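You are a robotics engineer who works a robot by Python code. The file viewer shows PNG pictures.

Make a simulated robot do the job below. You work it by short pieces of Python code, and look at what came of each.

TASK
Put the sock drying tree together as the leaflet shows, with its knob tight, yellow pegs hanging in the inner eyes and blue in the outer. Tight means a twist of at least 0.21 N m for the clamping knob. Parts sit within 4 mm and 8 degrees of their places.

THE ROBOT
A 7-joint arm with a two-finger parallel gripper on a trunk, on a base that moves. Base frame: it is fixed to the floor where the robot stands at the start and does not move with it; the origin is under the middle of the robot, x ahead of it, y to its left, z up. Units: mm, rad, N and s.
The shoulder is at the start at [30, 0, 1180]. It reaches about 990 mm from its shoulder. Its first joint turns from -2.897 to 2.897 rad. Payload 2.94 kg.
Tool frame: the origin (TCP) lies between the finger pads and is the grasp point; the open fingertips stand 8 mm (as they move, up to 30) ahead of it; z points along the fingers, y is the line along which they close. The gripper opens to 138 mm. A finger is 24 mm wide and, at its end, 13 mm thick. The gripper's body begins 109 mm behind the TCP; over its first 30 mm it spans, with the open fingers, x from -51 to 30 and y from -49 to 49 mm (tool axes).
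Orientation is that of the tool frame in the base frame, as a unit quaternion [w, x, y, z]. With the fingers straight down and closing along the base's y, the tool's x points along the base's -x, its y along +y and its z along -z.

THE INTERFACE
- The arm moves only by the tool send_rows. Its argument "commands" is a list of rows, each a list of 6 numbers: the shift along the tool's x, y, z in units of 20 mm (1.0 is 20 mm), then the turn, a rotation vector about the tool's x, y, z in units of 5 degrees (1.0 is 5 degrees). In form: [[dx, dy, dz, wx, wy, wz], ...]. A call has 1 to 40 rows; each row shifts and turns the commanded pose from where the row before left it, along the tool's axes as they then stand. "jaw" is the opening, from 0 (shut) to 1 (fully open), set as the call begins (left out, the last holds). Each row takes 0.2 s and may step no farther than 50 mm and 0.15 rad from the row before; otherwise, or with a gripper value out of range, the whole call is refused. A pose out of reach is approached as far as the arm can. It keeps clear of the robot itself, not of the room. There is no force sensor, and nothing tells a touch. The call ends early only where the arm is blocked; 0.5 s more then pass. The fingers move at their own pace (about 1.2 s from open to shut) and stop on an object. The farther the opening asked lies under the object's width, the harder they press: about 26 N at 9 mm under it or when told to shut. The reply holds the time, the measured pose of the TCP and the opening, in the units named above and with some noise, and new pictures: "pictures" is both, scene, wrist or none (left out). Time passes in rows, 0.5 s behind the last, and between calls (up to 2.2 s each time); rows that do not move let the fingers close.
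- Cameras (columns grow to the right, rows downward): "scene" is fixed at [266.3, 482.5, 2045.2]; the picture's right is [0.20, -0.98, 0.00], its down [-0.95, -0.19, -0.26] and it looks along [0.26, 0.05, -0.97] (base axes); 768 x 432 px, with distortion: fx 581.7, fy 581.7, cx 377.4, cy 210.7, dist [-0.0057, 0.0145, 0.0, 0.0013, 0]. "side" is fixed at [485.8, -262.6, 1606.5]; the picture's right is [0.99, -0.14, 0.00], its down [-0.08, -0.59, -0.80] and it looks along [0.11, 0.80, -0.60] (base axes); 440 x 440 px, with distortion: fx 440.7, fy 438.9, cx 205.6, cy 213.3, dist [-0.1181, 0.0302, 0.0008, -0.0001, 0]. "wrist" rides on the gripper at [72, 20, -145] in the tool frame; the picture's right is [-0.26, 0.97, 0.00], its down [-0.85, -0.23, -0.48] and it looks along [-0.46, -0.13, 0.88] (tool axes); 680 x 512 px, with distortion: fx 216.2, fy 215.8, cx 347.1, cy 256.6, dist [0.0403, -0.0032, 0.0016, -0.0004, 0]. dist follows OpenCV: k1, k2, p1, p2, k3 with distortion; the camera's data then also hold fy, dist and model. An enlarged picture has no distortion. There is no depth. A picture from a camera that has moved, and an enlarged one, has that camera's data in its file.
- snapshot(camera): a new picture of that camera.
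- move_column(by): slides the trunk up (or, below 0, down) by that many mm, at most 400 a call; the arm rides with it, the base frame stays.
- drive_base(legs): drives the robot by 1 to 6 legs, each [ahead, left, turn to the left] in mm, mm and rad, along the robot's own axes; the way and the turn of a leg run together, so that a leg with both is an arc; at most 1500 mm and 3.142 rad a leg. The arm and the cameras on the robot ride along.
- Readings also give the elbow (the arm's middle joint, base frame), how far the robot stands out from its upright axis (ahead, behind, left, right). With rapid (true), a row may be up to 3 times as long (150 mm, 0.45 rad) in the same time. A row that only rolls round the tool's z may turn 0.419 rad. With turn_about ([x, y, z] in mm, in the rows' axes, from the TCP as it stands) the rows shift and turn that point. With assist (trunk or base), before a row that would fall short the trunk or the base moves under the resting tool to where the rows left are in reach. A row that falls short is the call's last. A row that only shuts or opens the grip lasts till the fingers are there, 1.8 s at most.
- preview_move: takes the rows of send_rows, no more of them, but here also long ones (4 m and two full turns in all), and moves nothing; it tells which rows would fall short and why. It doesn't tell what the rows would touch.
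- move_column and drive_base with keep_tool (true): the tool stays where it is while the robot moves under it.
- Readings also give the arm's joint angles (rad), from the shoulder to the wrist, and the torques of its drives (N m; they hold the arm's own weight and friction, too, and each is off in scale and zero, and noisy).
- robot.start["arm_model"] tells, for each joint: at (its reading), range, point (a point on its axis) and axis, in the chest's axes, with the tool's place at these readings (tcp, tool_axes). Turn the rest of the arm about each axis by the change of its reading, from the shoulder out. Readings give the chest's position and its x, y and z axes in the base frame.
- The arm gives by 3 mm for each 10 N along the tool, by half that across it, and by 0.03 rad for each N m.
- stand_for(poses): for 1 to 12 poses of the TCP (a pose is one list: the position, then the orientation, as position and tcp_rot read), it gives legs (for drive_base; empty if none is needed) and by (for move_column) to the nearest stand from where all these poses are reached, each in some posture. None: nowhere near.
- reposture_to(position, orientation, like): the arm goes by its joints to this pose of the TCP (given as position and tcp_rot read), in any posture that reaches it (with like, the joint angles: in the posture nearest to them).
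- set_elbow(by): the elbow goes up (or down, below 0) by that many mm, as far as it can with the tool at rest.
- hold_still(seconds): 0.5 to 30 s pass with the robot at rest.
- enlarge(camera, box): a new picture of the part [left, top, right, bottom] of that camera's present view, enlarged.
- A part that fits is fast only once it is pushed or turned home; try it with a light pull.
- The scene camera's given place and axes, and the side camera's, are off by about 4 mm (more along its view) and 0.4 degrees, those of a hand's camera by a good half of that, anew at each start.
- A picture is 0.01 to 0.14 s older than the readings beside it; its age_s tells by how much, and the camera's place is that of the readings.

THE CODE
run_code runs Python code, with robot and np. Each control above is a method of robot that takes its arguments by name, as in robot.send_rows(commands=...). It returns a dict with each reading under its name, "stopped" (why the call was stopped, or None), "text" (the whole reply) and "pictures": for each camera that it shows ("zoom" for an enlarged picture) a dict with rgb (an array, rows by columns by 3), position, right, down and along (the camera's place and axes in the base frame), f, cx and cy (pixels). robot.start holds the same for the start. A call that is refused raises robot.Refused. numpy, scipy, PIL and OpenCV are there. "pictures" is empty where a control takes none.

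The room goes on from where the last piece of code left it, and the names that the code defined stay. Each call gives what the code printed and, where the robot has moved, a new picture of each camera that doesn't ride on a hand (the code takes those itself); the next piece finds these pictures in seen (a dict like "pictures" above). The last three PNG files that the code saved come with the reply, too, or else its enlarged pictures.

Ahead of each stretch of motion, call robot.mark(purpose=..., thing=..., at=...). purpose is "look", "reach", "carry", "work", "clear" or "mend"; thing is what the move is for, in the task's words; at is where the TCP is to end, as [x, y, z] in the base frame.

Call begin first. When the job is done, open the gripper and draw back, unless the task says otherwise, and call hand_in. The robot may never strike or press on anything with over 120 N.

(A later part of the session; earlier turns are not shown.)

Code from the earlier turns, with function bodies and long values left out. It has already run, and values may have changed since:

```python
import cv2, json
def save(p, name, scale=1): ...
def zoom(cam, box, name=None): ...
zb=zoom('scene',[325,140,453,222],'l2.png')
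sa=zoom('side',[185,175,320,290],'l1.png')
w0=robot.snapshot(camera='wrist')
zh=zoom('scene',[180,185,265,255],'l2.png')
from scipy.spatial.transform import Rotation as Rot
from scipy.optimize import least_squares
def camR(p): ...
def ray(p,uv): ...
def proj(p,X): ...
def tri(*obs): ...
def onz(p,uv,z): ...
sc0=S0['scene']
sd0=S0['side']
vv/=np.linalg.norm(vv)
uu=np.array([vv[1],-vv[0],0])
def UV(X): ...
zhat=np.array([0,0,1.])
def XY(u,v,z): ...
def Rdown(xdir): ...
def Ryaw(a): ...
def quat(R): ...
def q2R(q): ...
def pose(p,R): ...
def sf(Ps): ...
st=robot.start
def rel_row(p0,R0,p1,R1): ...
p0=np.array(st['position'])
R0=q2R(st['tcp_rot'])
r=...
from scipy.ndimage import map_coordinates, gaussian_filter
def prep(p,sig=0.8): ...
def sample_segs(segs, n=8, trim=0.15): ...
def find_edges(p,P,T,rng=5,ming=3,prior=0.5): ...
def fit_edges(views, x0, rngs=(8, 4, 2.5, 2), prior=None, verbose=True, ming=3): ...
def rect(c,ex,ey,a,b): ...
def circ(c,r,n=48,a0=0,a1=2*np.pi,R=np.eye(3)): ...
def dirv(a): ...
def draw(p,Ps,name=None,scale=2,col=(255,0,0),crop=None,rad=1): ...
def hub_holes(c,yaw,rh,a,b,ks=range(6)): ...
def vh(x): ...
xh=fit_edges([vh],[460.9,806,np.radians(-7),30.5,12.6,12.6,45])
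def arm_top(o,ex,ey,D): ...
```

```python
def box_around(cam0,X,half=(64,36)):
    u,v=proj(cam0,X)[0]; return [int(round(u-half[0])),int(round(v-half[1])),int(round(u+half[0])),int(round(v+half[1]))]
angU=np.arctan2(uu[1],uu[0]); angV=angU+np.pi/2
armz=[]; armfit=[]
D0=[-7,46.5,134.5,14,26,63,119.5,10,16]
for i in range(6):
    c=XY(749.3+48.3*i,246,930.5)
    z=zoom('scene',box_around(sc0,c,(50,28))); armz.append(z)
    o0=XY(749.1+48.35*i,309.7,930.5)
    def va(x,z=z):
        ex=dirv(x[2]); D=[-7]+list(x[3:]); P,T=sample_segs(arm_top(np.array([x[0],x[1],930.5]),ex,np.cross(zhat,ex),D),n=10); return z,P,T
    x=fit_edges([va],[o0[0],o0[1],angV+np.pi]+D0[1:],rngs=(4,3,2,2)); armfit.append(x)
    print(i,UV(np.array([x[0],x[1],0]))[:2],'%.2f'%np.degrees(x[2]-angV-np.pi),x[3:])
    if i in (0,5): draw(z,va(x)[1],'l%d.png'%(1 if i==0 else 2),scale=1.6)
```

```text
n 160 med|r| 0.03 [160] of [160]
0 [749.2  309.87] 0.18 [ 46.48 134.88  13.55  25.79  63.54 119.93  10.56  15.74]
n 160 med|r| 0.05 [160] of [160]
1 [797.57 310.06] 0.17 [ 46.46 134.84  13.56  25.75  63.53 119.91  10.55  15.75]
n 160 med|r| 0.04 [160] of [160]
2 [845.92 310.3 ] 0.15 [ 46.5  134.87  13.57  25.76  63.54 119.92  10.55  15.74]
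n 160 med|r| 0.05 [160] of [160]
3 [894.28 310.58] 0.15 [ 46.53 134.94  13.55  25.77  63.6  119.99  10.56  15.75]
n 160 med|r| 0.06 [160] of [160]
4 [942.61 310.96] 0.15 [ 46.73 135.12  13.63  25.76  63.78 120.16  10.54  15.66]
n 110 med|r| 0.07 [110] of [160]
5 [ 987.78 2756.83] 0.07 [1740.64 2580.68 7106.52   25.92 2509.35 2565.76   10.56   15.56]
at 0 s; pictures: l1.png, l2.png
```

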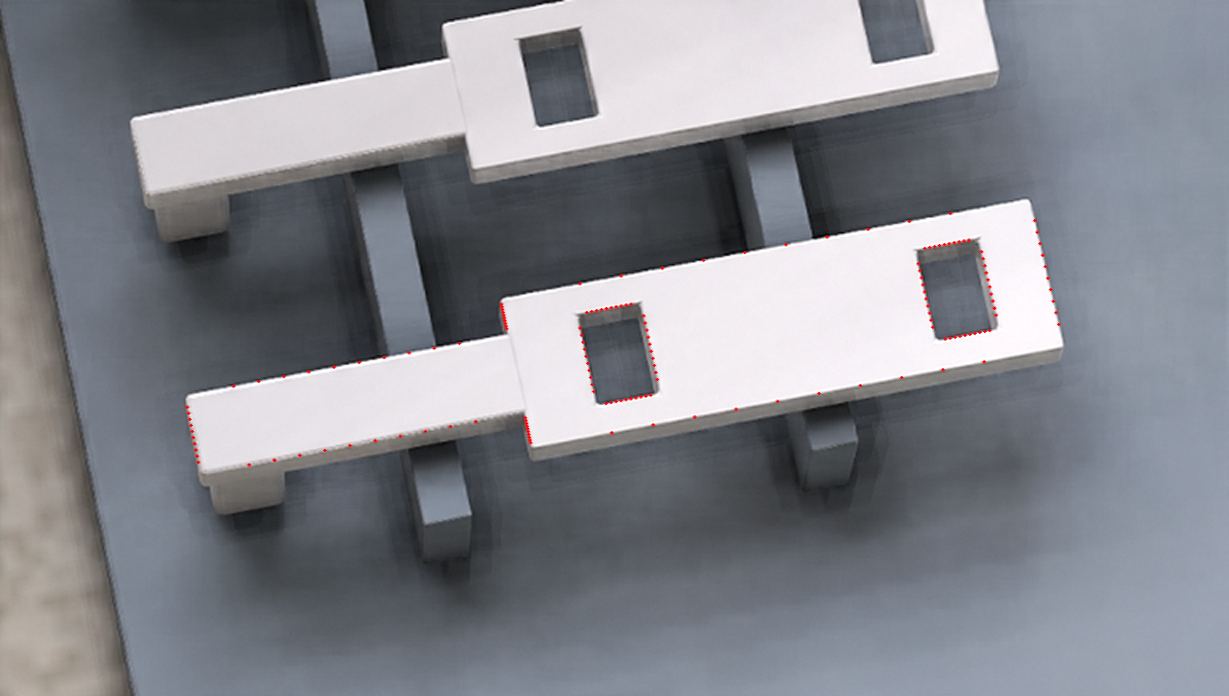

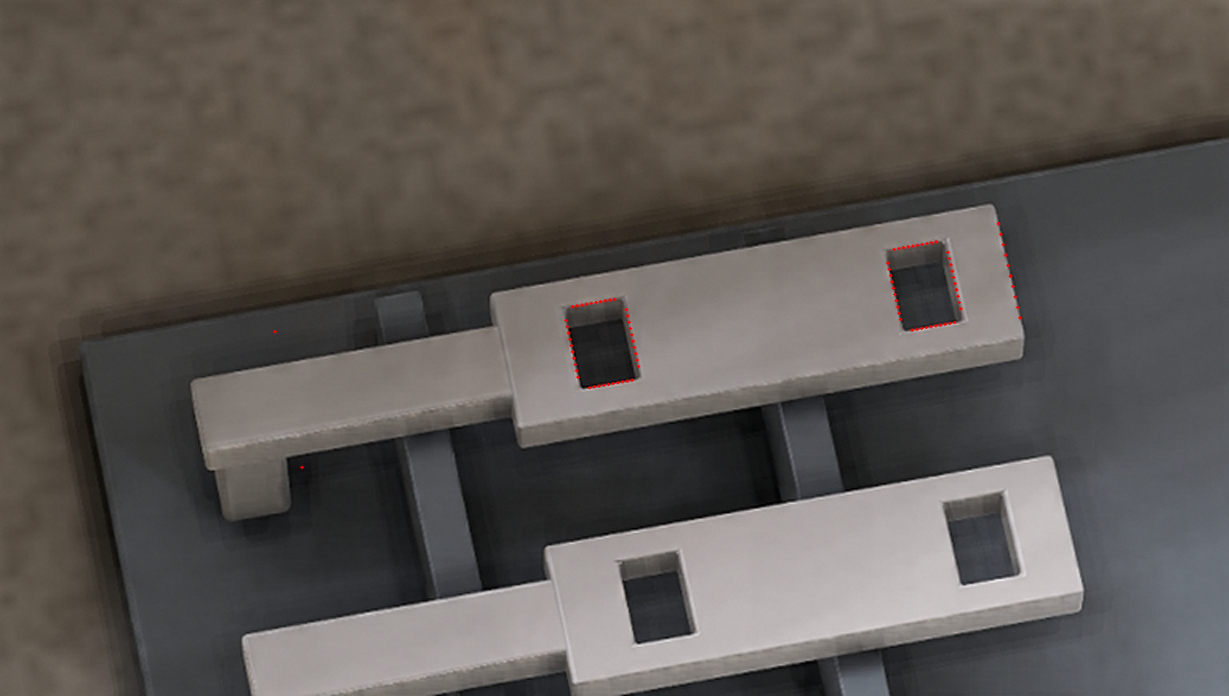

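```python
print(w0.keys()); print(w0['text'])
A=[]
for i in range(6):
    r=robot.snapshot(camera='wrist'); p=r['pictures']['wrist']; A.append(np.r_[p['position'],np.array(p['along'])*1000,np.array(p['right'])*1000])
print(np.array(A))
print(st['text'])
side_arm=[zoom('side',box_around(sd0,XY(749.3+48.3*i,246,930.5),(37,37))) for i in range(6)]
pegz=[zoom('scene',box_around(sc0,XY(707,v,950),(64,48))) for v in (67,-54)]
pegs_side=[zoom('side',box_around(sd0,XY(u,v,950),(37,37))) for u in (662,752) for v in (67,-54)]
capz=zoom('scene',box_around(sc0,XY(958,-40,905),(48,30))); caps=zoom('side',box_around(sd0,XY(958,-40,905),(32,32)))
knz=zoom('scene',box_around(sc0,XY(852,5,910),(48,30))); kns=zoom('side',box_around(sd0,XY(852,5,910),(30,30)))
basez=zoom('scene',[175,180,303,290])
save(pegz[0],'l1.png',1.5); save(caps,'l2.png',2); save(pegs_side[1],'l3.png',2)
```

```text
dict_keys(['stopped', 'text', 'taken', 'pictures'])
taken
[[ 342.8  133.3 1412.6  459.6 -124.4 -879.4  260.2  965.5   -0.7]
 [ 342.8  133.3 1412.6  459.6 -124.4 -879.4  260.2  965.5   -0.7]
 [ 342.8  133.3 1412.6  459.6 -124.4 -879.4  260.2  965.5   -0.7]
 [ 342.8  133.3 1412.6  459.6 -124.4 -879.4  260.2  965.5   -0.7]
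 [ 342.8  133.3 1412.6  459.6 -124.4 -879.4  260.2  965.5   -0.7]
 [ 342.8  133.3 1412.6  459.6 -124.4 -879.4  260.2  965.5   -0.7]]
time_s: 0.0
position: [414.9, 113.3, 1266.9]
tcp_rot: [-0.001, 0.001, 1.0, -0.001]
opening: 138.0
joint angles: [-0.393, 0.044, -0.11, 1.621, 0.003, 1.477, 0.283]
joint torques: [0.29, -10.69, -0.27, -8.05, -0.03, 0.03, 0.03]
elbow: [75.6, 13.2, 1538.9]
trunk travel left (down, up): [-400.0, 54.0]
robot x, y, heading: [-2.5, 0.3, 0.001]
stands out: [466.0, 283.0, 294.0, 283.0]
chest position: [-0.5, 0.7, 1179.8]
chest axes: [[1.0, 0.0, 0.0], [0.0, 1.0, 0.0], [0.0, 0.0, 1.0]]
at 0 s; pictures: l1.png, l2.png, l3.png
```

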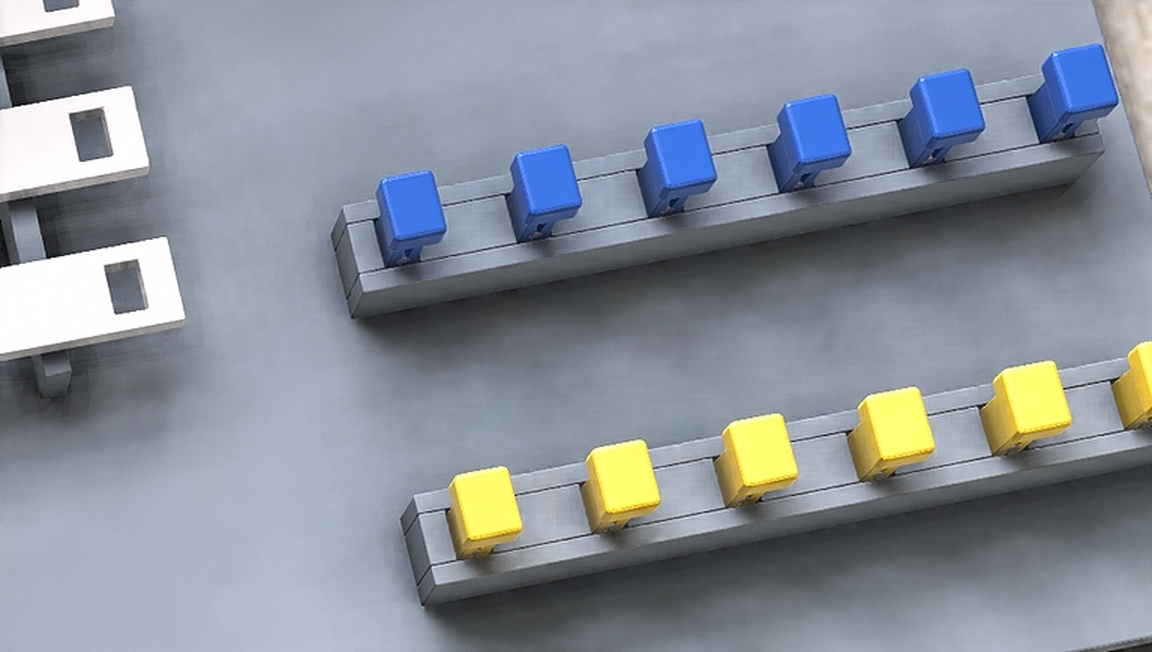

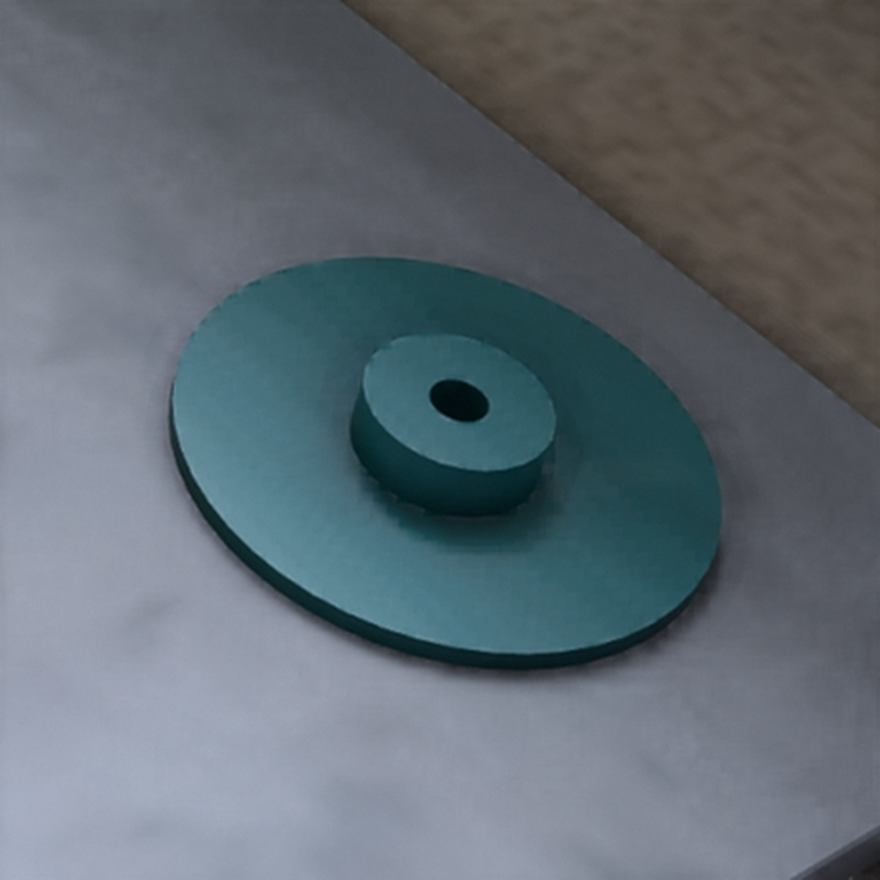

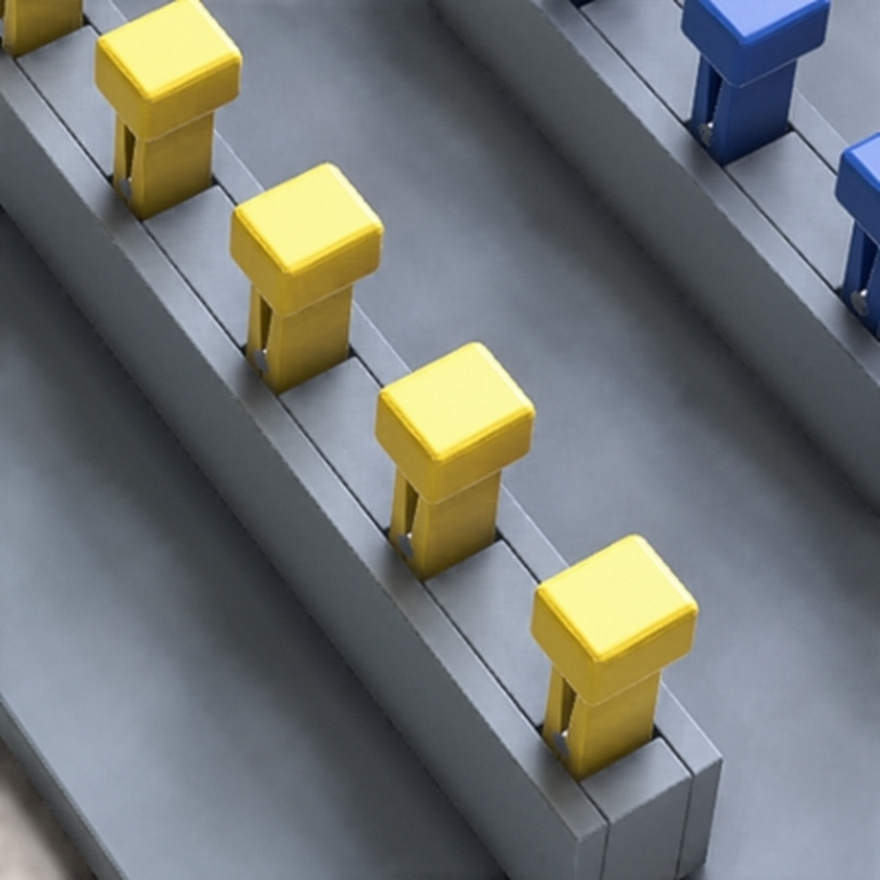

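```python
LOG=[]
def upd(r):
    global cur
    cur=dict(p=np.array(r['position'],float),R=q2R(r['tcp_rot']),q=np.array(r['joint angles']),tau=np.array(r['joint torques']),op=r['opening'],t=r['time_s'],r=r)
    LOG.append(cur); return cur
upd(robot.start)
tgt=XY(220,350,0)[:2]; t=angU
s,c=np.sin(t)/t,(1-np.cos(t))/t
a,l=np.linalg.solve(np.array([[s,-c],[c,s]]),tgt)
print(tgt,a,l,t)
robot.mark(purpose='reach',thing='first arm of the drying tree',at=[float(x) for x in XY(635,463,1317)])
r=robot.drive_base(legs=[[float(a),float(l),float(t)]]); upd(r); print(r['text'])
print(UV(np.r_[r['robot x, y, heading'][:2],0]),UV(np.array(r['chest position'])))
r=robot.move_column(by=48); upd(r); print(r['text'])
```

```text
[ 70.35 407.37] 148.92347874615768 388.4666921663515 0.39016330854818204
time_s: 4.0
position: [408.3, 658.0, 1267.1]
tcp_rot: [0.0, -0.192, 0.981, 0.0]
opening: 138.0
joint angles: [-0.393, 0.044, -0.11, 1.621, 0.003, 1.477, 0.283]
joint torques: [0.32, -10.94, -0.29, -7.48, -0.07, -0.07, 0.06]
elbow: [131.4, 442.8, 1537.7]
trunk travel left (down, up): [-400.0, 54.0]
robot x, y, heading: [67.7, 395.7, 0.389]
stands out: [466.0, 283.0, 294.0, 283.0]
chest position: [65.4, 395.6, 1179.7]
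chest axes: [[0.926, 0.3774, 0.0001], [-0.3774, 0.926, -0.0002], [-0.0001, 0.0001, 1.0]]
[213.11 340.21   0.  ] [ 210.95  341.   1179.7 ]
time_s: 5.2
position: [407.0, 659.0, 1314.3]
tcp_rot: [0.0, -0.192, 0.981, 0.0]
opening: 138.0
joint angles: [-0.391, 0.044, -0.11, 1.621, 0.003, 1.477, 0.283]
joint torques: [0.14, -10.77, -0.29, -8.16, -0.03, 0.1, 0.07]
elbow: [130.1, 441.5, 1586.7]
trunk travel left (down, up): [-448.0, 6.0]
robot x, y, heading: [67.7, 395.9, 0.389]
stands out: [466.0, 283.0, 294.0, 283.0]
chest position: [66.2, 396.6, 1228.8]
chest axes: [[0.926, 0.3775, 0.0], [-0.3775, 0.926, 0.0], [0.0, 0.0001, 1.0]]
at 5 s; pictures: scene, side
```

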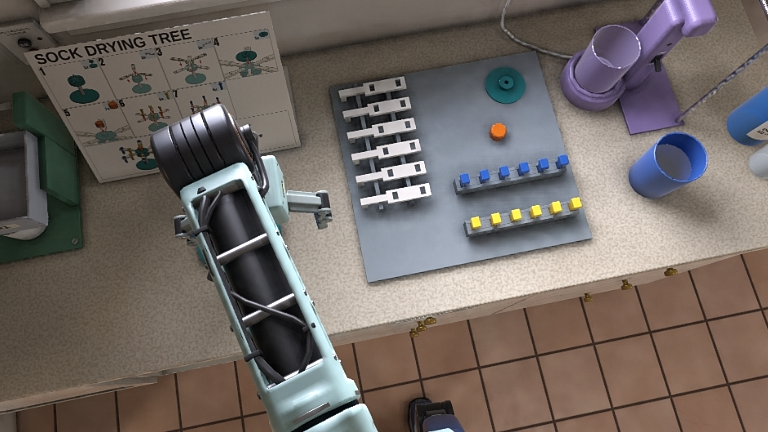

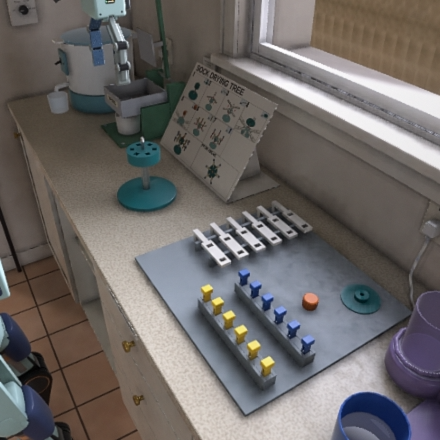

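```python
def wsnap(name=None,scale=1.5):
    w=robot.snapshot(camera='wrist')['pictures']['wrist']
    if name: save(w,name,scale)
    return w
def wzoom(w,X,half=57,name=None,scale=1):
    u,v=proj(w,X)[0]; hy=half*512/680
    u=np.clip(u,half,680-half); v=np.clip(v,hy,512-hy)
    z=zoom('wrist',[int(round(u-half)),int(round(v-hy)),int(round(u+half)),int(round(v+hy))])
    z['tcp']=(cur['p'].copy(),cur['R'].copy())
    if name: save(z,name,scale)
    return z
w1=wsnap('l1.png')
wh1=wzoom(w1,[461,806,1041],name='l2.png',scale=1.5)
wa1=wzoom(w1,XY(850,260,930),name='l3.png',scale=1.5)
print({k:(v if k!='rgb' else v.shape) for k,v in wh1.items()})
```

```text
{'position': array([ 333.8,  648.7, 1461. ]), 'right': array([-0.12,  0.99, -0.  ]), 'down': array([0.87, 0.11, 0.48]), 'along': array([ 0.47,  0.06, -0.88]), 'f': 1291.7, 'cx': -73.0, 'cy': 468.8, 'age_s': 0.034, 'rgb': (513, 680, 3), 'tcp': (array([ 407. ,  659. , 1314.3]), array([[-0.93, -0.38,  0.  ],
       [-0.38,  0.93,  0.  ],
       [-0.  ,  0.  , -1.  ]]))}
at 5 s; pictures: l1.png, l2.png, l3.png
```

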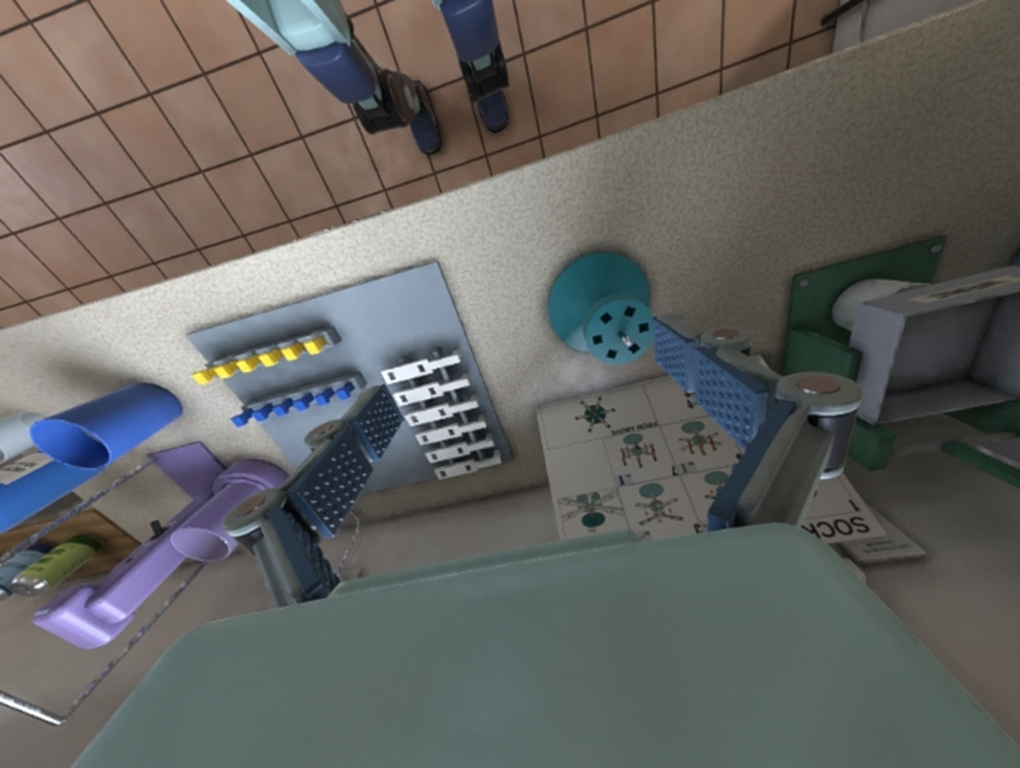

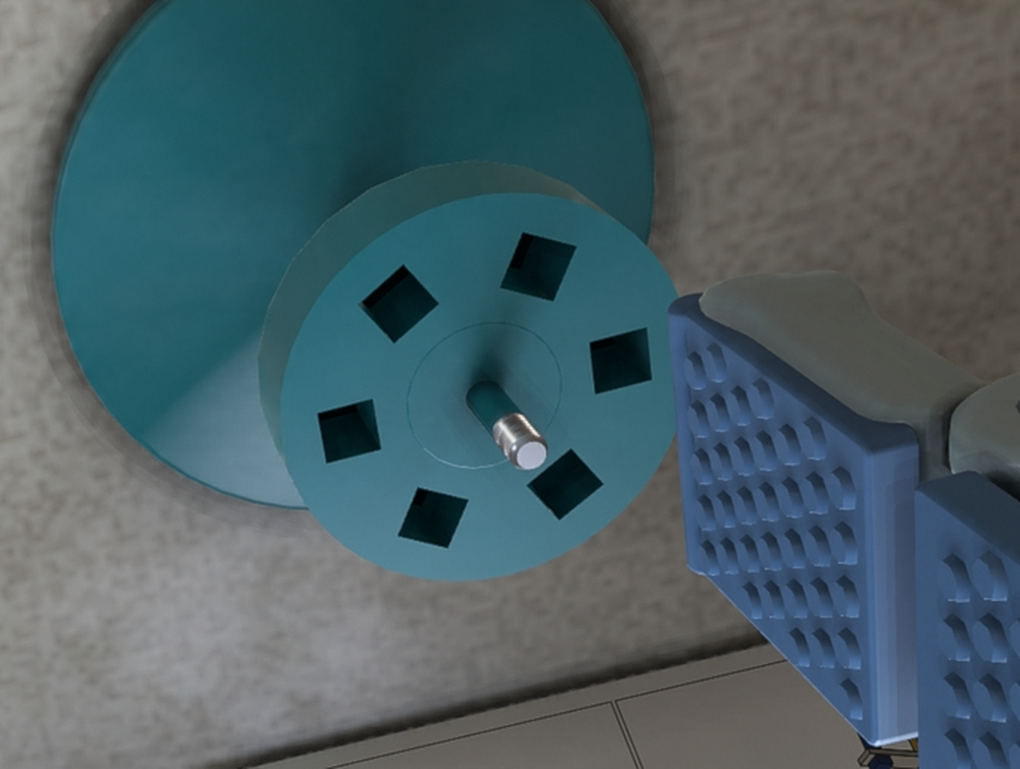

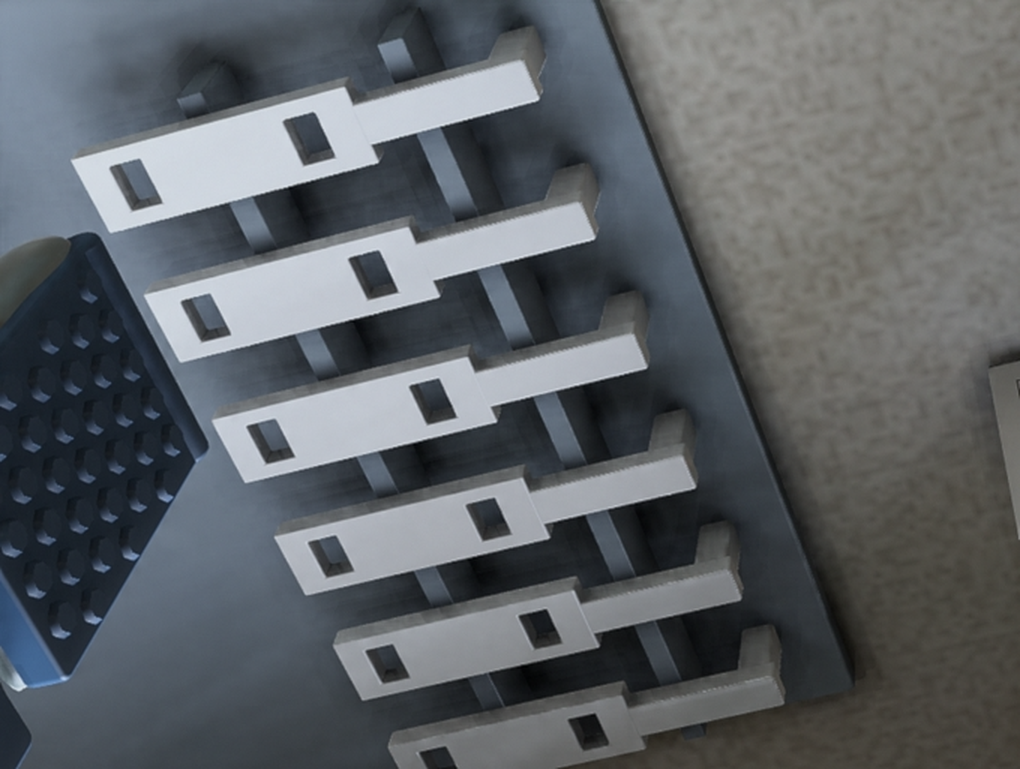

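```python
am=robot.start['arm_model']
Rt0=np.array(am['tool_axes']).T; U_,S_,V_=np.linalg.svd(Rt0); Rt0=U_@V_; pt0=np.array(am['tcp'])+[0,0,1180]
wp0=w0['pictures']['wrist']
Rm=Rt0.T@camR(wp0).T; tm=Rt0.T@(wp0['position']-pt0); print(tm); print(Rm.T)
def toolpose(w):
    R=camR(w).T@Rm.T; return np.array(w['position'])-R@tm, R
print(toolpose(w1)[0], cur['p'], np.degrees(Rot.from_matrix(toolpose(w1)[1]@cur['R'].T).as_rotvec()))
print('hub centre ray',onz(wh1,(484/1.5,395/1.5),1041),onz(wh1,(484/1.5,395/1.5),1048))
h0=onz(wh1,(484/1.5,395/1.5),1044)
def vh1(x):
    c=x[:3]; P,T=sample_segs(hub_holes(c,x[3],30,x[4],x[4])); return wh1,P,T
x=fit_edges([vh1],list(h0)+[xh[2],12.43]); print(x,np.degrees(x[3]))
for nm,uv in [('a0 inner',(309,137)),('a0 outer',(134,184)),('a4 inner',(540,628)),('a4 outer',(386,664))]:
    print(nm,UV(onz(wa1,np.array(uv)/1.5,935)))
DA=[-7,46.1,133.9,13.5,25.6,63.05,119.05,10.48,15.63]
def va1(x):
    segs=[]
    for i in range(5):
        ex=dirv(x[3]); ey=np.cross(zhat,ex); o=x[:3]+ey*48*i
        segs+=arm_top(o,ex,ey,DA)[8:]
    P,T=sample_segs(segs,n=6); return wa1,P,T
e=onz(wa1,np.array((309,137))/1.5,935); o=e+vv*63
x=fit_edges([va1],list(o)+[angV+np.pi],rngs=(4,3,2,2)); print(UV(x[:3]),np.degrees(x[3]-angV-np.pi))
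draw(wa1,va1(x)[1],'l1.png',scale=1.6)
```

```text
[  72.44   19.8  -145.44]
[[-0.26  0.97 -0.  ]
 [-0.85 -0.23 -0.48]
 [-0.46 -0.12  0.88]]
[ 408.44  657.56 1315.59] [ 407.   659.  1314.3] [-0.03 -0.03 -0.03]
hub centre ray [ 464.02  800.2  1041.  ] [ 461.85  797.68 1048.  ]
n 192 med|r| 0.04 [192] of [192]
[ 461.17  796.44 1051.09   -0.13   12.31] -7.2142942936046035
a0 inner [749.6  235.16 935.  ]
a0 outer [750.17 177.42 935.  ]
a4 inner [944.9  236.25 935.  ]
a4 outer [945.81 178.56 935.  ]
n 240 med|r| 0.17 [240] of [240]
[746.2  301.93 944.2 ] 0.377837259014245
at 5 s; pictures: l1.png
```

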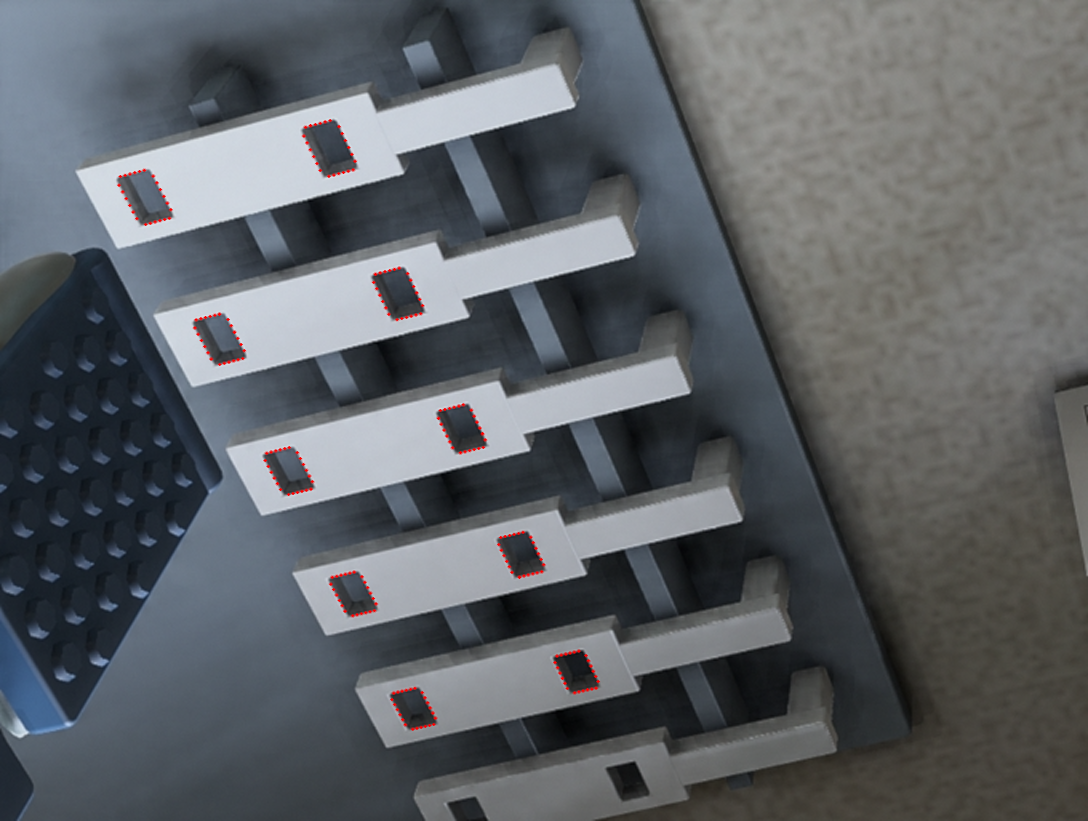

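```python
# state: [u,v,z,psi(deg, tool x from u),lean_u(deg),lean_v(deg)] ; lean = fingers' direction tipped toward +u / +v
def S2P(s):
    p=XY(s[0],s[1],s[2]); L=np.radians(s[4])*uu+np.radians(s[5])*vv
    Rl=Rot.from_rotvec(np.cross(-zhat,L)).as_matrix()
    return p,Rl@Ryaw(angU+np.radians(s[3]))
def P2S(p,R,psi_near):
    zt=R[:,2]; ax=np.cross(-zhat,zt); n=np.linalg.norm(ax); ang=np.arctan2(n,-zt[2])
    rv=ax/n*ang if n>1e-9 else np.zeros(3); L=np.cross(rv,-zhat)
    x=(Rot.from_rotvec(-rv).as_matrix()@R)[:,0]; psi=np.degrees(np.arctan2(x[1],x[0])-angU); psi+=360*np.round((psi_near-psi)/360)
    return np.r_[UV(p),psi,np.degrees(L@uu),np.degrees(L@vv)]
def plan(s0,wps,blend=30,vmax=46,wmax=8.0,acc=16,vend=None):
    W=[np.array(s0,float)]+[np.array(w,float) for w in wps]
    k=vmax/wmax
    def L(a,b): 
        d=b-a; return max(np.linalg.norm(d[:3]),k*np.linalg.norm(d[3:]))
    bl=blend if np.ndim(blend) else [blend]*(len(W)-2)
    pts=[W[0]]
    for i in range(1,len(W)-1):
        a,b,c=W[i-1],W[i],W[i+1]; la,lc=L(a,b),L(b,c)
        ra,rc=(bl[i-1] if np.ndim(bl[i-1]) else (bl[i-1],bl[i-1]))
        fa=min(ra/max(la,1e-9),0.5 if i>1 else 1); fc=min(rc/max(lc,1e-9),0.5 if i<len(W)-2 else 1)
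        A=b+(a-b)*fa; C=b+(c-b)*fc
        for t in np.linspace(0,1,16): pts.append((1-t)**2*A+2*t*(1-t)*b+t*t*C)
    pts.append(W[-1]); pts=np.array(pts)
    cum=np.r_[0,np.cumsum([L(pts[i],pts[i+1]) for i in range(len(pts)-1)])]; tot=cum[-1]
    ae=acc if vend is None else vend
    n=1
    while True:
        st=np.minimum(np.minimum(acc*np.arange(1,n+1),ae*np.arange(n,0,-1)),vmax)
        if st.sum()>=tot: break
        n+=1
    ss=np.cumsum(st)*tot/st.sum()
    return np.stack([np.interp(ss,cum,pts[:,j]) for j in range(6)],1)
def rows_of(s0,SS):
    rows=[]; p,R=S2P(s0)
    for s in SS:
        p1,R1=S2P(s); rows.append([float(x) for x in rel_row(p,R,p1,R1)]); p,R=p1,R1
    return rows
def here():
    global wlast
    wlast=wsnap(); p,R=toolpose(wlast); return P2S(p,R,cmd[3])
def run(SS,jaw=None,show=True,pad=0,**kw):
    global cmd
    rows=rows_of(cmd,SS)+[[0.]*6]*pad
    a=dict(commands=rows,**kw)
    if jaw is not None: a['jaw']=float(jaw)/138
    r=robot.send_rows(**a); upd(r); cmd=np.array(SS[-1],float); m=here()
    if r['stopped']: print('STOPPED',r['stopped'],r['text'])
    if show: print('rows',len(rows),'t',r['time_s'],'at',m,'err',m-cmd,'open',r['opening'],'\n  q',cur['q'],'tau',cur['tau'],'chest z',r['chest position'][2])
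    return m
def go(wps,jaw=None,purpose=None,thing=None,show=True,pad=0,check=True,**kw):
    SS=plan(cmd,wps,**kw)
    if check:
        pv=robot.preview_move(commands=rows_of(cmd,SS))
        if pv['would fall short']: raise RuntimeError(pv['text'])
    if purpose: robot.mark(purpose=purpose,thing=thing,at=[float(x) for x in S2P(SS[-1])[0]])
    return run(SS,jaw,show,pad)
cmd=P2S(*toolpose(w1),180); print(cmd)
m=go([[746,290,1060,90.3,0,0],[746,290,1005,90.3,0,0]],jaw=28,purpose='reach',thing='first arm of the drying tree',blend=50)
print(cur['r']['text'])
w2=wlast; save(w2,'l1.png',1.5)
```

```text
[ 627.84  452.8  1315.59  179.77    0.02   -0.04]
Traceback (most recent call last):
  File "code21", line 60, in <module>
    m=go([[746,290,1060,90.3,0,0],[746,290,1005,90.3,0,0]],jaw=28,purpose='reach',thing='first arm of the drying tree',blend=50)
  File "code21", line 56, in go
    if pv['would fall short']: raise RuntimeError(pv['text'])
       ~~^^^^^^^^^^^^^^^^^^^^
KeyError: 'would fall short'
at 5 s; pictures: scene, side
```

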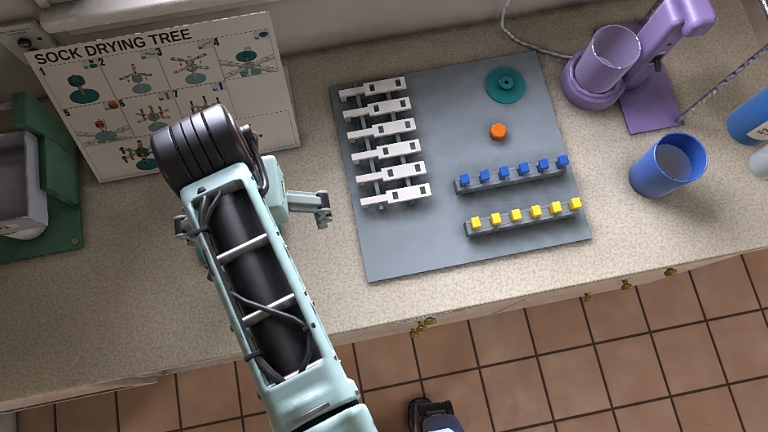

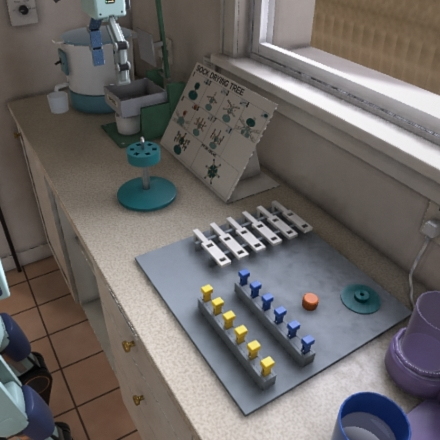

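```python
def go(wps,jaw=None,purpose=None,thing=None,show=True,pad=0,check=True,**kw):
    SS=plan(cmd,wps,**kw)
    if check:
        pv=robot.preview_move(commands=rows_of(cmd,SS))
        if pv.get('would fall short'): raise RuntimeError(pv['text'])
    if purpose: robot.mark(purpose=purpose,thing=thing,at=[float(x) for x in S2P(SS[-1])[0]])
    return run(SS,jaw,show,pad)
p1_,R1_=toolpose(w1)
open_f=[wzoom(w1,p1_+R1_@np.array([0,s*69,-15]),half=57) for s in (1,-1)]
open_side=zoom('side',[75,5,150,90]); open_scene=zoom('scene',[260,170,350,240]); open_pose=(p1_,R1_)
wp1=wzoom(w1,XY(700,30,965))
m=go([[746,290,1060,90.3,0,0],[746,290,1005,90.3,0,0]],jaw=28,purpose='reach',thing='first arm of the drying tree',blend=50)
print(cur['r']['text'])
w2=wlast; save(w2,'l1.png',1.5)
```

```text
rows 14 t 8.5 at [ 745.31  289.22 1002.46   90.2    -0.22   -0.1 ] err [-0.69 -0.78 -2.54 -0.1  -0.22 -0.1 ] open 27.5 
  q [-0.16  0.65 -0.34  1.74  0.28  0.81  1.25] tau [ -0.34 -17.87  -2.2   -5.71   0.01  -0.09   0.01] chest z 1228.8
time_s: 8.5
position: [580.5, 552.5, 1002.8]
tcp_rot: [0.0, 0.555, 0.832, -0.002]
opening: 27.5
joint angles: [-0.162, 0.651, -0.344, 1.735, 0.283, 0.808, 1.25]
joint torques: [-0.34, -17.87, -2.2, -5.71, 0.01, -0.09, 0.01]
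elbow: [309.2, 526.7, 1496.4]
joints allow a turn about the tool's z of: [2.269, -5.236]
trunk travel left (down, up): [-448.0, 6.0]
robot x, y, heading: [67.7, 395.9, 0.389]
stands out: [586.0, 283.0, 294.0, 283.0]
chest position: [66.2, 396.4, 1228.8]
chest axes: [[0.926, 0.3775, 0.0001], [-0.3775, 0.926, 0.0], [0.0, -0.0001, 1.0]]
at 8 s; pictures: scene, side, l1.png
```

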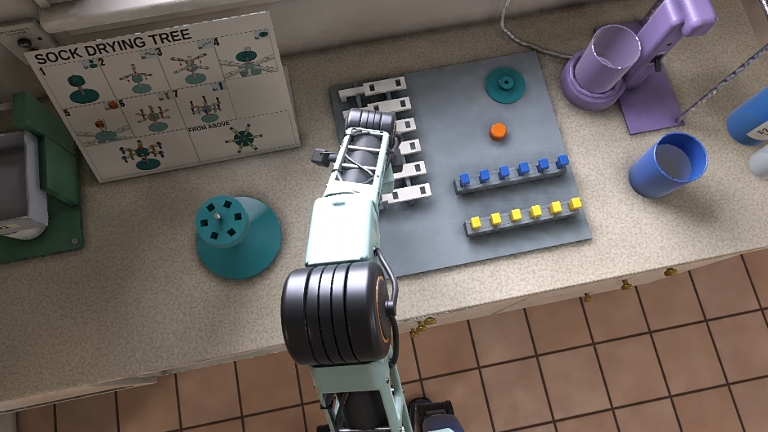

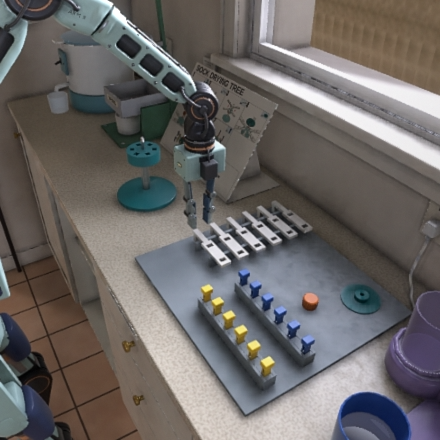

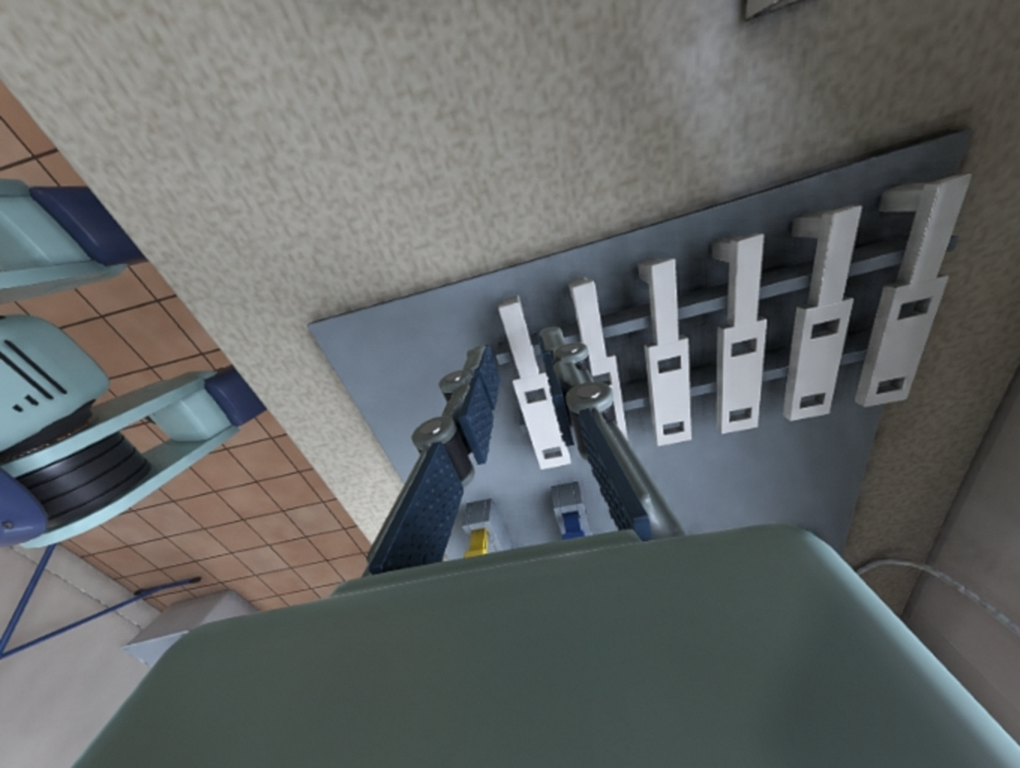

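```python
p2_,R2_=toolpose(w2)
wa2=wzoom(w2,XY(750,265,944),half=75,name='l1.png',scale=1.6)
wa2b=wzoom(w2,XY(890,250,944),half=110,name='l2.png',scale=1.6)
sf2=zoom('side',box_around(sd0,p2_+[0,0,-15],(37,37))); save(sf2,'l3.png',2.2)
print(toolpose(wa2)[0]-p2_, toolpose(wa2b)[0]-p2_)
```

```text
[0. 0. 0.] [0. 0. 0.]
at 8 s; pictures: l1.png, l2.png, l3.png
```

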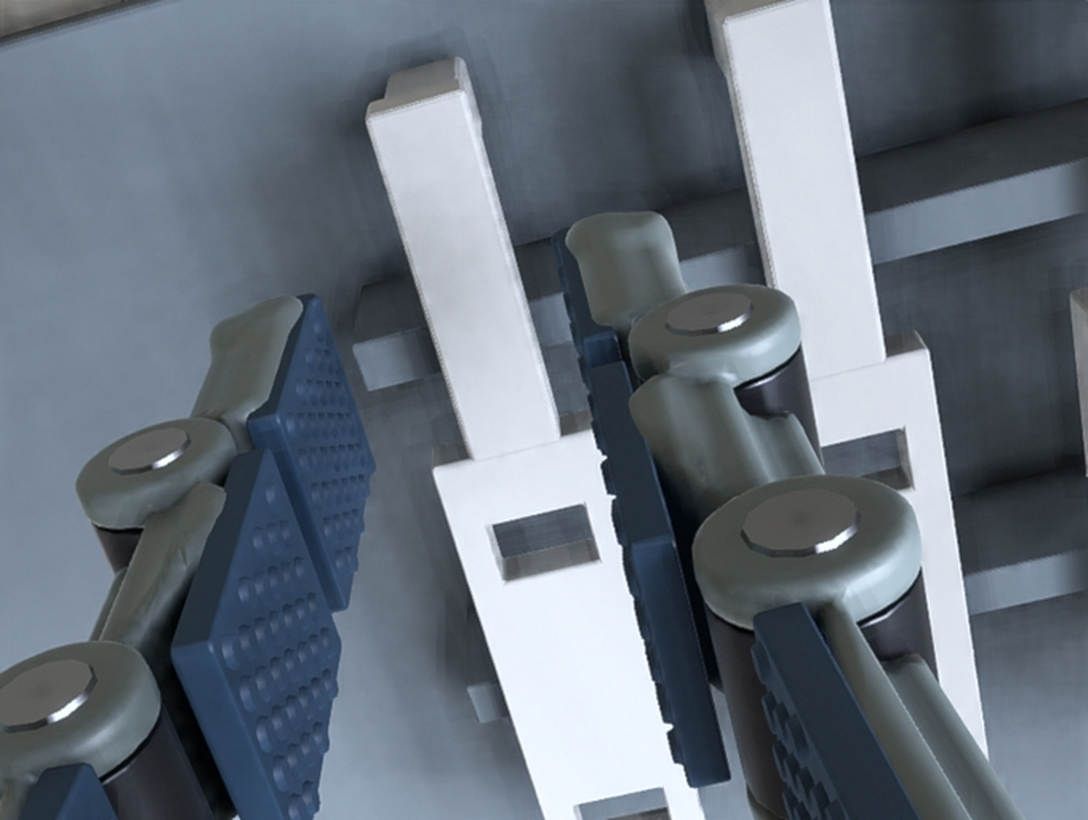

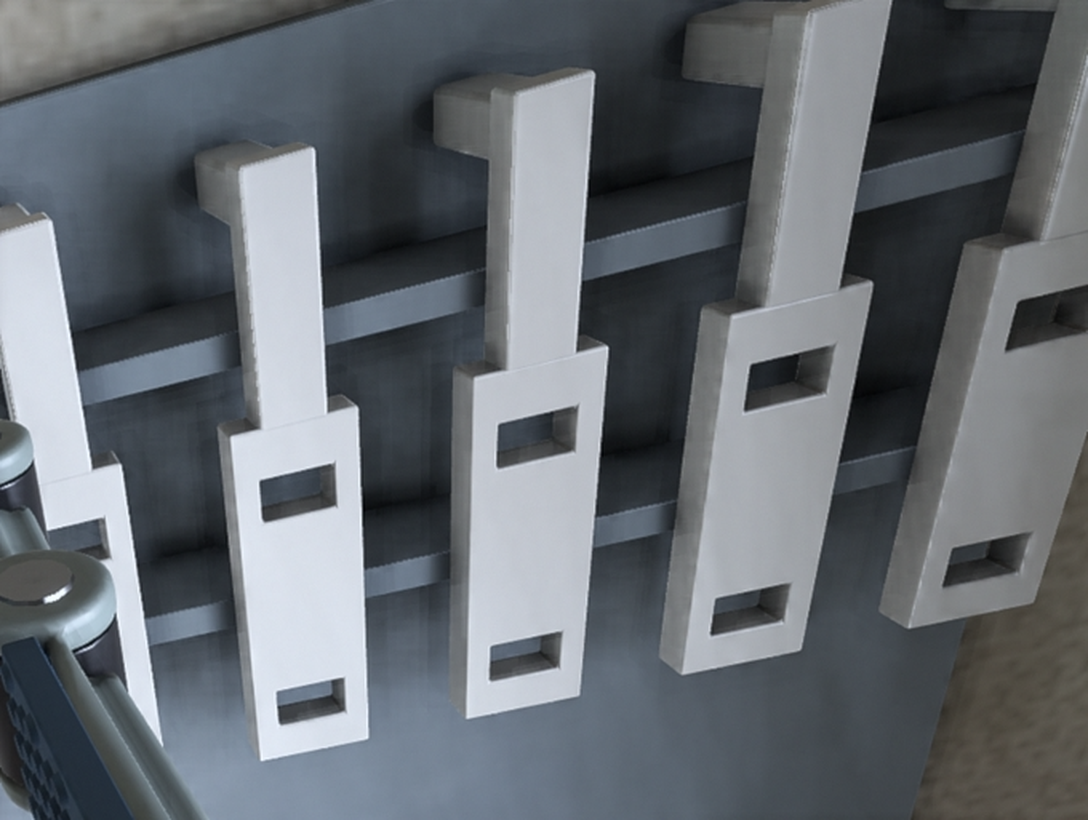

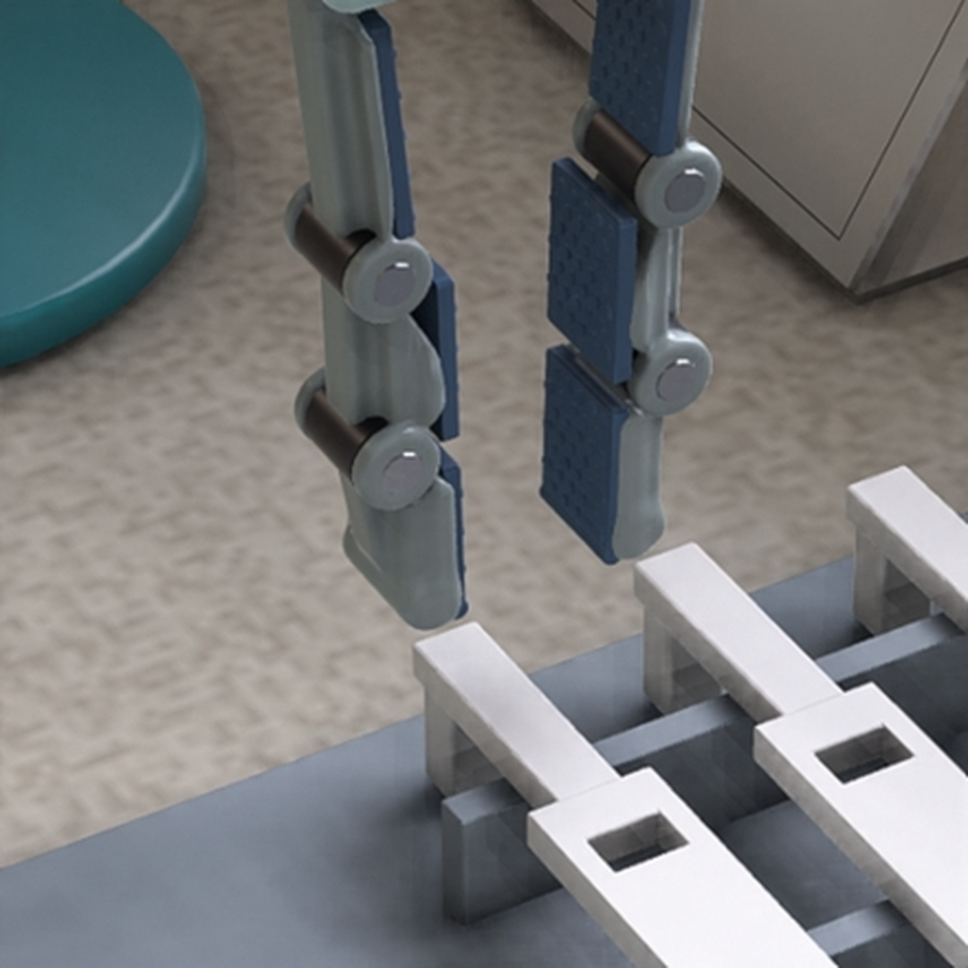

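```python
def cc(p,d):
    prep(p); q=dict(p); Rc=camR(p).T; Rn=Rc@Rot.from_rotvec(np.radians(d[:3])).as_matrix()
    q['position']=np.array(p['position'])+Rc@d[3:6]; q['right'],q['down'],q['along']=Rn[:,0],Rn[:,1],Rn[:,2]; return q
# feature-level edge observations: each a rectangle, fitted locally in the picture
def rect_obs(p,c,ex,a,b,rngs=(8,4,2.5,2),n=6,ming=3):
    ey=np.cross(zhat,ex)
    def f(x):
        e=Rot.from_rotvec([0,0,x[4]]).as_matrix()@ex
        P,T=sample_segs(rect(c+ex*x[0]+ey*x[1],e,np.cross(zhat,e),a+x[2],b+x[3]),n=n,trim=0.2); return p,P,T
    x=fit_edges([f],np.zeros(5),rngs=rngs,prior=lambda x:np.r_[x[2:4]*(3 if False else 1.),x[4]*30],verbose=False,ming=ming)
    _,P,T=f(x); e,nr,ok,s=find_edges(p,P,T,2,ming); r=((proj(p,P)-e)*nr).sum(1); ok&=np.abs(r)<0.7
    return dict(e=e,n=nr,ok=ok,x=x,P=P)
OBS=[]
def add_eye(p,cam,i,j,uv,z,**kw):
    c=onz(p,uv,z); o=rect_obs(p,c,dirv(angV+np.pi),10.5,15.6,**kw); o.update(p=p,cam=cam,f=('eye',i,j)); OBS.append(o); return o
def add_hole(p,cam,k,c,**kw):
    o=rect_obs(p,c,dirv(xh[2]+k*np.pi/3),12.4,12.4,**kw); o.update(p=p,cam=cam,f=('hole',k)); OBS.append(o); return o
for k in range(6):
    add_hole(zh,'scene',k,np.array([xh[0],xh[1],1041])+30.26*dirv(xh[2]+k*np.pi/3),rngs=(3,2))
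    add_hole(wh1,'wrist',k,np.array([461.17,796.44,1051.09])+30*dirv(xh[2]+k*np.pi/3),rngs=(3,2))
sh2=zoom('side',[108,125,182,199])
for k in range(6): add_hole(sh2,'side',k,np.array([460.94,806.09,1041])+30.26*dirv(xh[2]+k*np.pi/3),rngs=(4,3,2))
for i in range(6):
    x=armfit[min(i,4)]; o=np.array([x[0],x[1],930.5])+(XY(48.35,0.4,0) if i==5 else 0)
    for j,s in enumerate((63.55,119.93)):
        c=o+dirv(x[2])*s; add_eye(armz[i],'scene',i,j,proj(armz[i],c)[0],930.5,rngs=(3,2))
        if i<5:
            c=XY(746.2,301.93,944.2)+dirv(angV+np.pi+np.radians(.378))*(63.05,119.05)[j]+dirv(angU+np.radians(.378))*48*i
            add_eye(wa1,'wrist',i,j,proj(wa1,c)[0],944.2,rngs=(3,2))
for (i,j),uv in {(2,0):(298,492),(2,1):(311,701),(3,0):(537,437),(3,1):(526,656),(4,0):(790,378),(4,1):(750,609),(5,1):(987,560)}.items():
    add_eye(wa2b,'wrist',i,j,np.array(uv)/1.6,944,rngs=(4,3,2))
add_eye(wa2,'wrist',0,0,np.array((544,542))/1.6,944,rngs=(4,3,2))
for (i,j),uv in {(0,0):(79,261),(0,1):(122,307),(1,0):(135,239),(1,1):(180,283),(2,0):(189,219),(2,1):(234,262),(3,0):(241,198),(3,1):(287,239),(4,0):(292,179),(4,1):(337,218),(5,0):(341,160),(5,1):(386,198)}.items():
    c=onz(sa,uv,931); add_eye(side_arm[i],'side',i,j,proj(side_arm[i],c)[0],931,rngs=(4,3,2))
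print([(o['cam'],o['f'],int(o['ok'].sum())) for o in OBS if o['ok'].sum()<22])
def unpack(x):
    return dict(wrist=x[0:6],scene=x[6:12],side=x[12:18],hub=x[18:22],rh=x[22],ha=x[23],az=x[24],s2=x[25],ea=x[26],eb=x[27],arms=x[28:46].reshape(6,3))
def featP(f,m):
    if f[0]=='hole':
        e=dirv(m['hub'][3]+f[1]*np.pi/3); return sample_segs(rect(m['hub'][:3]+e*m['rh'],e,np.cross(zhat,e),m['ha'],m['ha']),n=6,trim=0.2)[0]
    a=m['arms'][f[1]]; e=dirv(a[2]); c=np.array([a[0],a[1],m['az']])+e*(63,m['s2'])[f[2]]
    return sample_segs(rect(c,e,np.cross(zhat,e),m['ea'],m['eb']),n=6,trim=0.2)[0]
x0=np.r_[np.zeros(18),461,798,1049,xh[2],30,12.4,940,119,10.5,15.6,np.array([[*XY(746+48*i,303,0)[:2],angV+np.pi] for i in range(6)]).ravel()]
EXTRA=[]
def bares(x):
    m=unpack(x); out=[]; cache={}
    for o in OBS:
        k=id(o['p'])
        if k not in cache: cache[k]=cc(o['p'],m[o['cam']])
        out.append((((proj(cache[k],featP(o['f'],m))-o['e'])*o['n']).sum(1))[o['ok']]/0.5)
    out+=[m['wrist']/np.array([.15,.15,.15,1.5,1.5,2.5]),m['scene']/np.array([.3,.3,.3,3,3,6]),m['side']/np.array([.3,.3,.3,3,3,6])]
    for f in EXTRA: out.append(f(m))
    return np.concatenate(out)
sol=least_squares(bares,x0,x_scale='jac'); sol=least_squares(bares,sol.x,loss='soft_l1',x_scale='jac'); M=unpack(sol.x); sd=np.sqrt(np.diag(np.linalg.inv(sol.jac.T@sol.jac)))
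def rep():
    SD=unpack(sd)
    for k in M:
        if k!='arms': print(k,np.round(M[k],3),'+-',np.round(SD[k],3))
    print('hub uv',UV(M['hub'][:3]),np.degrees(M['hub'][3]-angU))
    for a in M['arms']: print(UV(np.r_[a[:2],0])[:2],np.degrees(a[2]-angV-np.pi).round(2))
    print('rms px',np.sqrt(np.mean(sol.fun[:-18]**2))*0.5)
rep()
```

```text
[]
wrist [ 0.04  0.22  0.    2.53 -1.31 -1.25] +- [0.03 0.07 0.12 0.35 1.14 1.97]
scene [ 0.11  0.25 -0.29 -0.49  0.95 -8.93] +- [0.04 0.06 0.13 1.11 1.05 2.26]
side [ 0.27  0.12 -0.09 -3.57  1.42 -4.76] +- [0.03 0.11 0.08 1.88 1.89 1.65]
hub [ 459.35  801.41 1048.85   -0.12] +- [0.67 0.2  2.27 0.  ]
rh 30.239 +- 0.028
ha 12.461 +- 0.021
az 939.914 +- 2.258
s2 119.41 +- 0.055
ea 10.509 +- 0.021
eb 15.668 +- 0.023
hub uv [ 729.64  566.47 1048.85] -29.497986945902227
[747.08 305.13] 0.46
[795.42 305.56] 0.47
[843.75 305.94] 0.48
[892.13 306.37] 0.48
[940.51 306.73] 0.46
[988.79 307.18] 0.48
rms px 0.2868761213277577
at 8 s; pictures: 111_zoom.png
```

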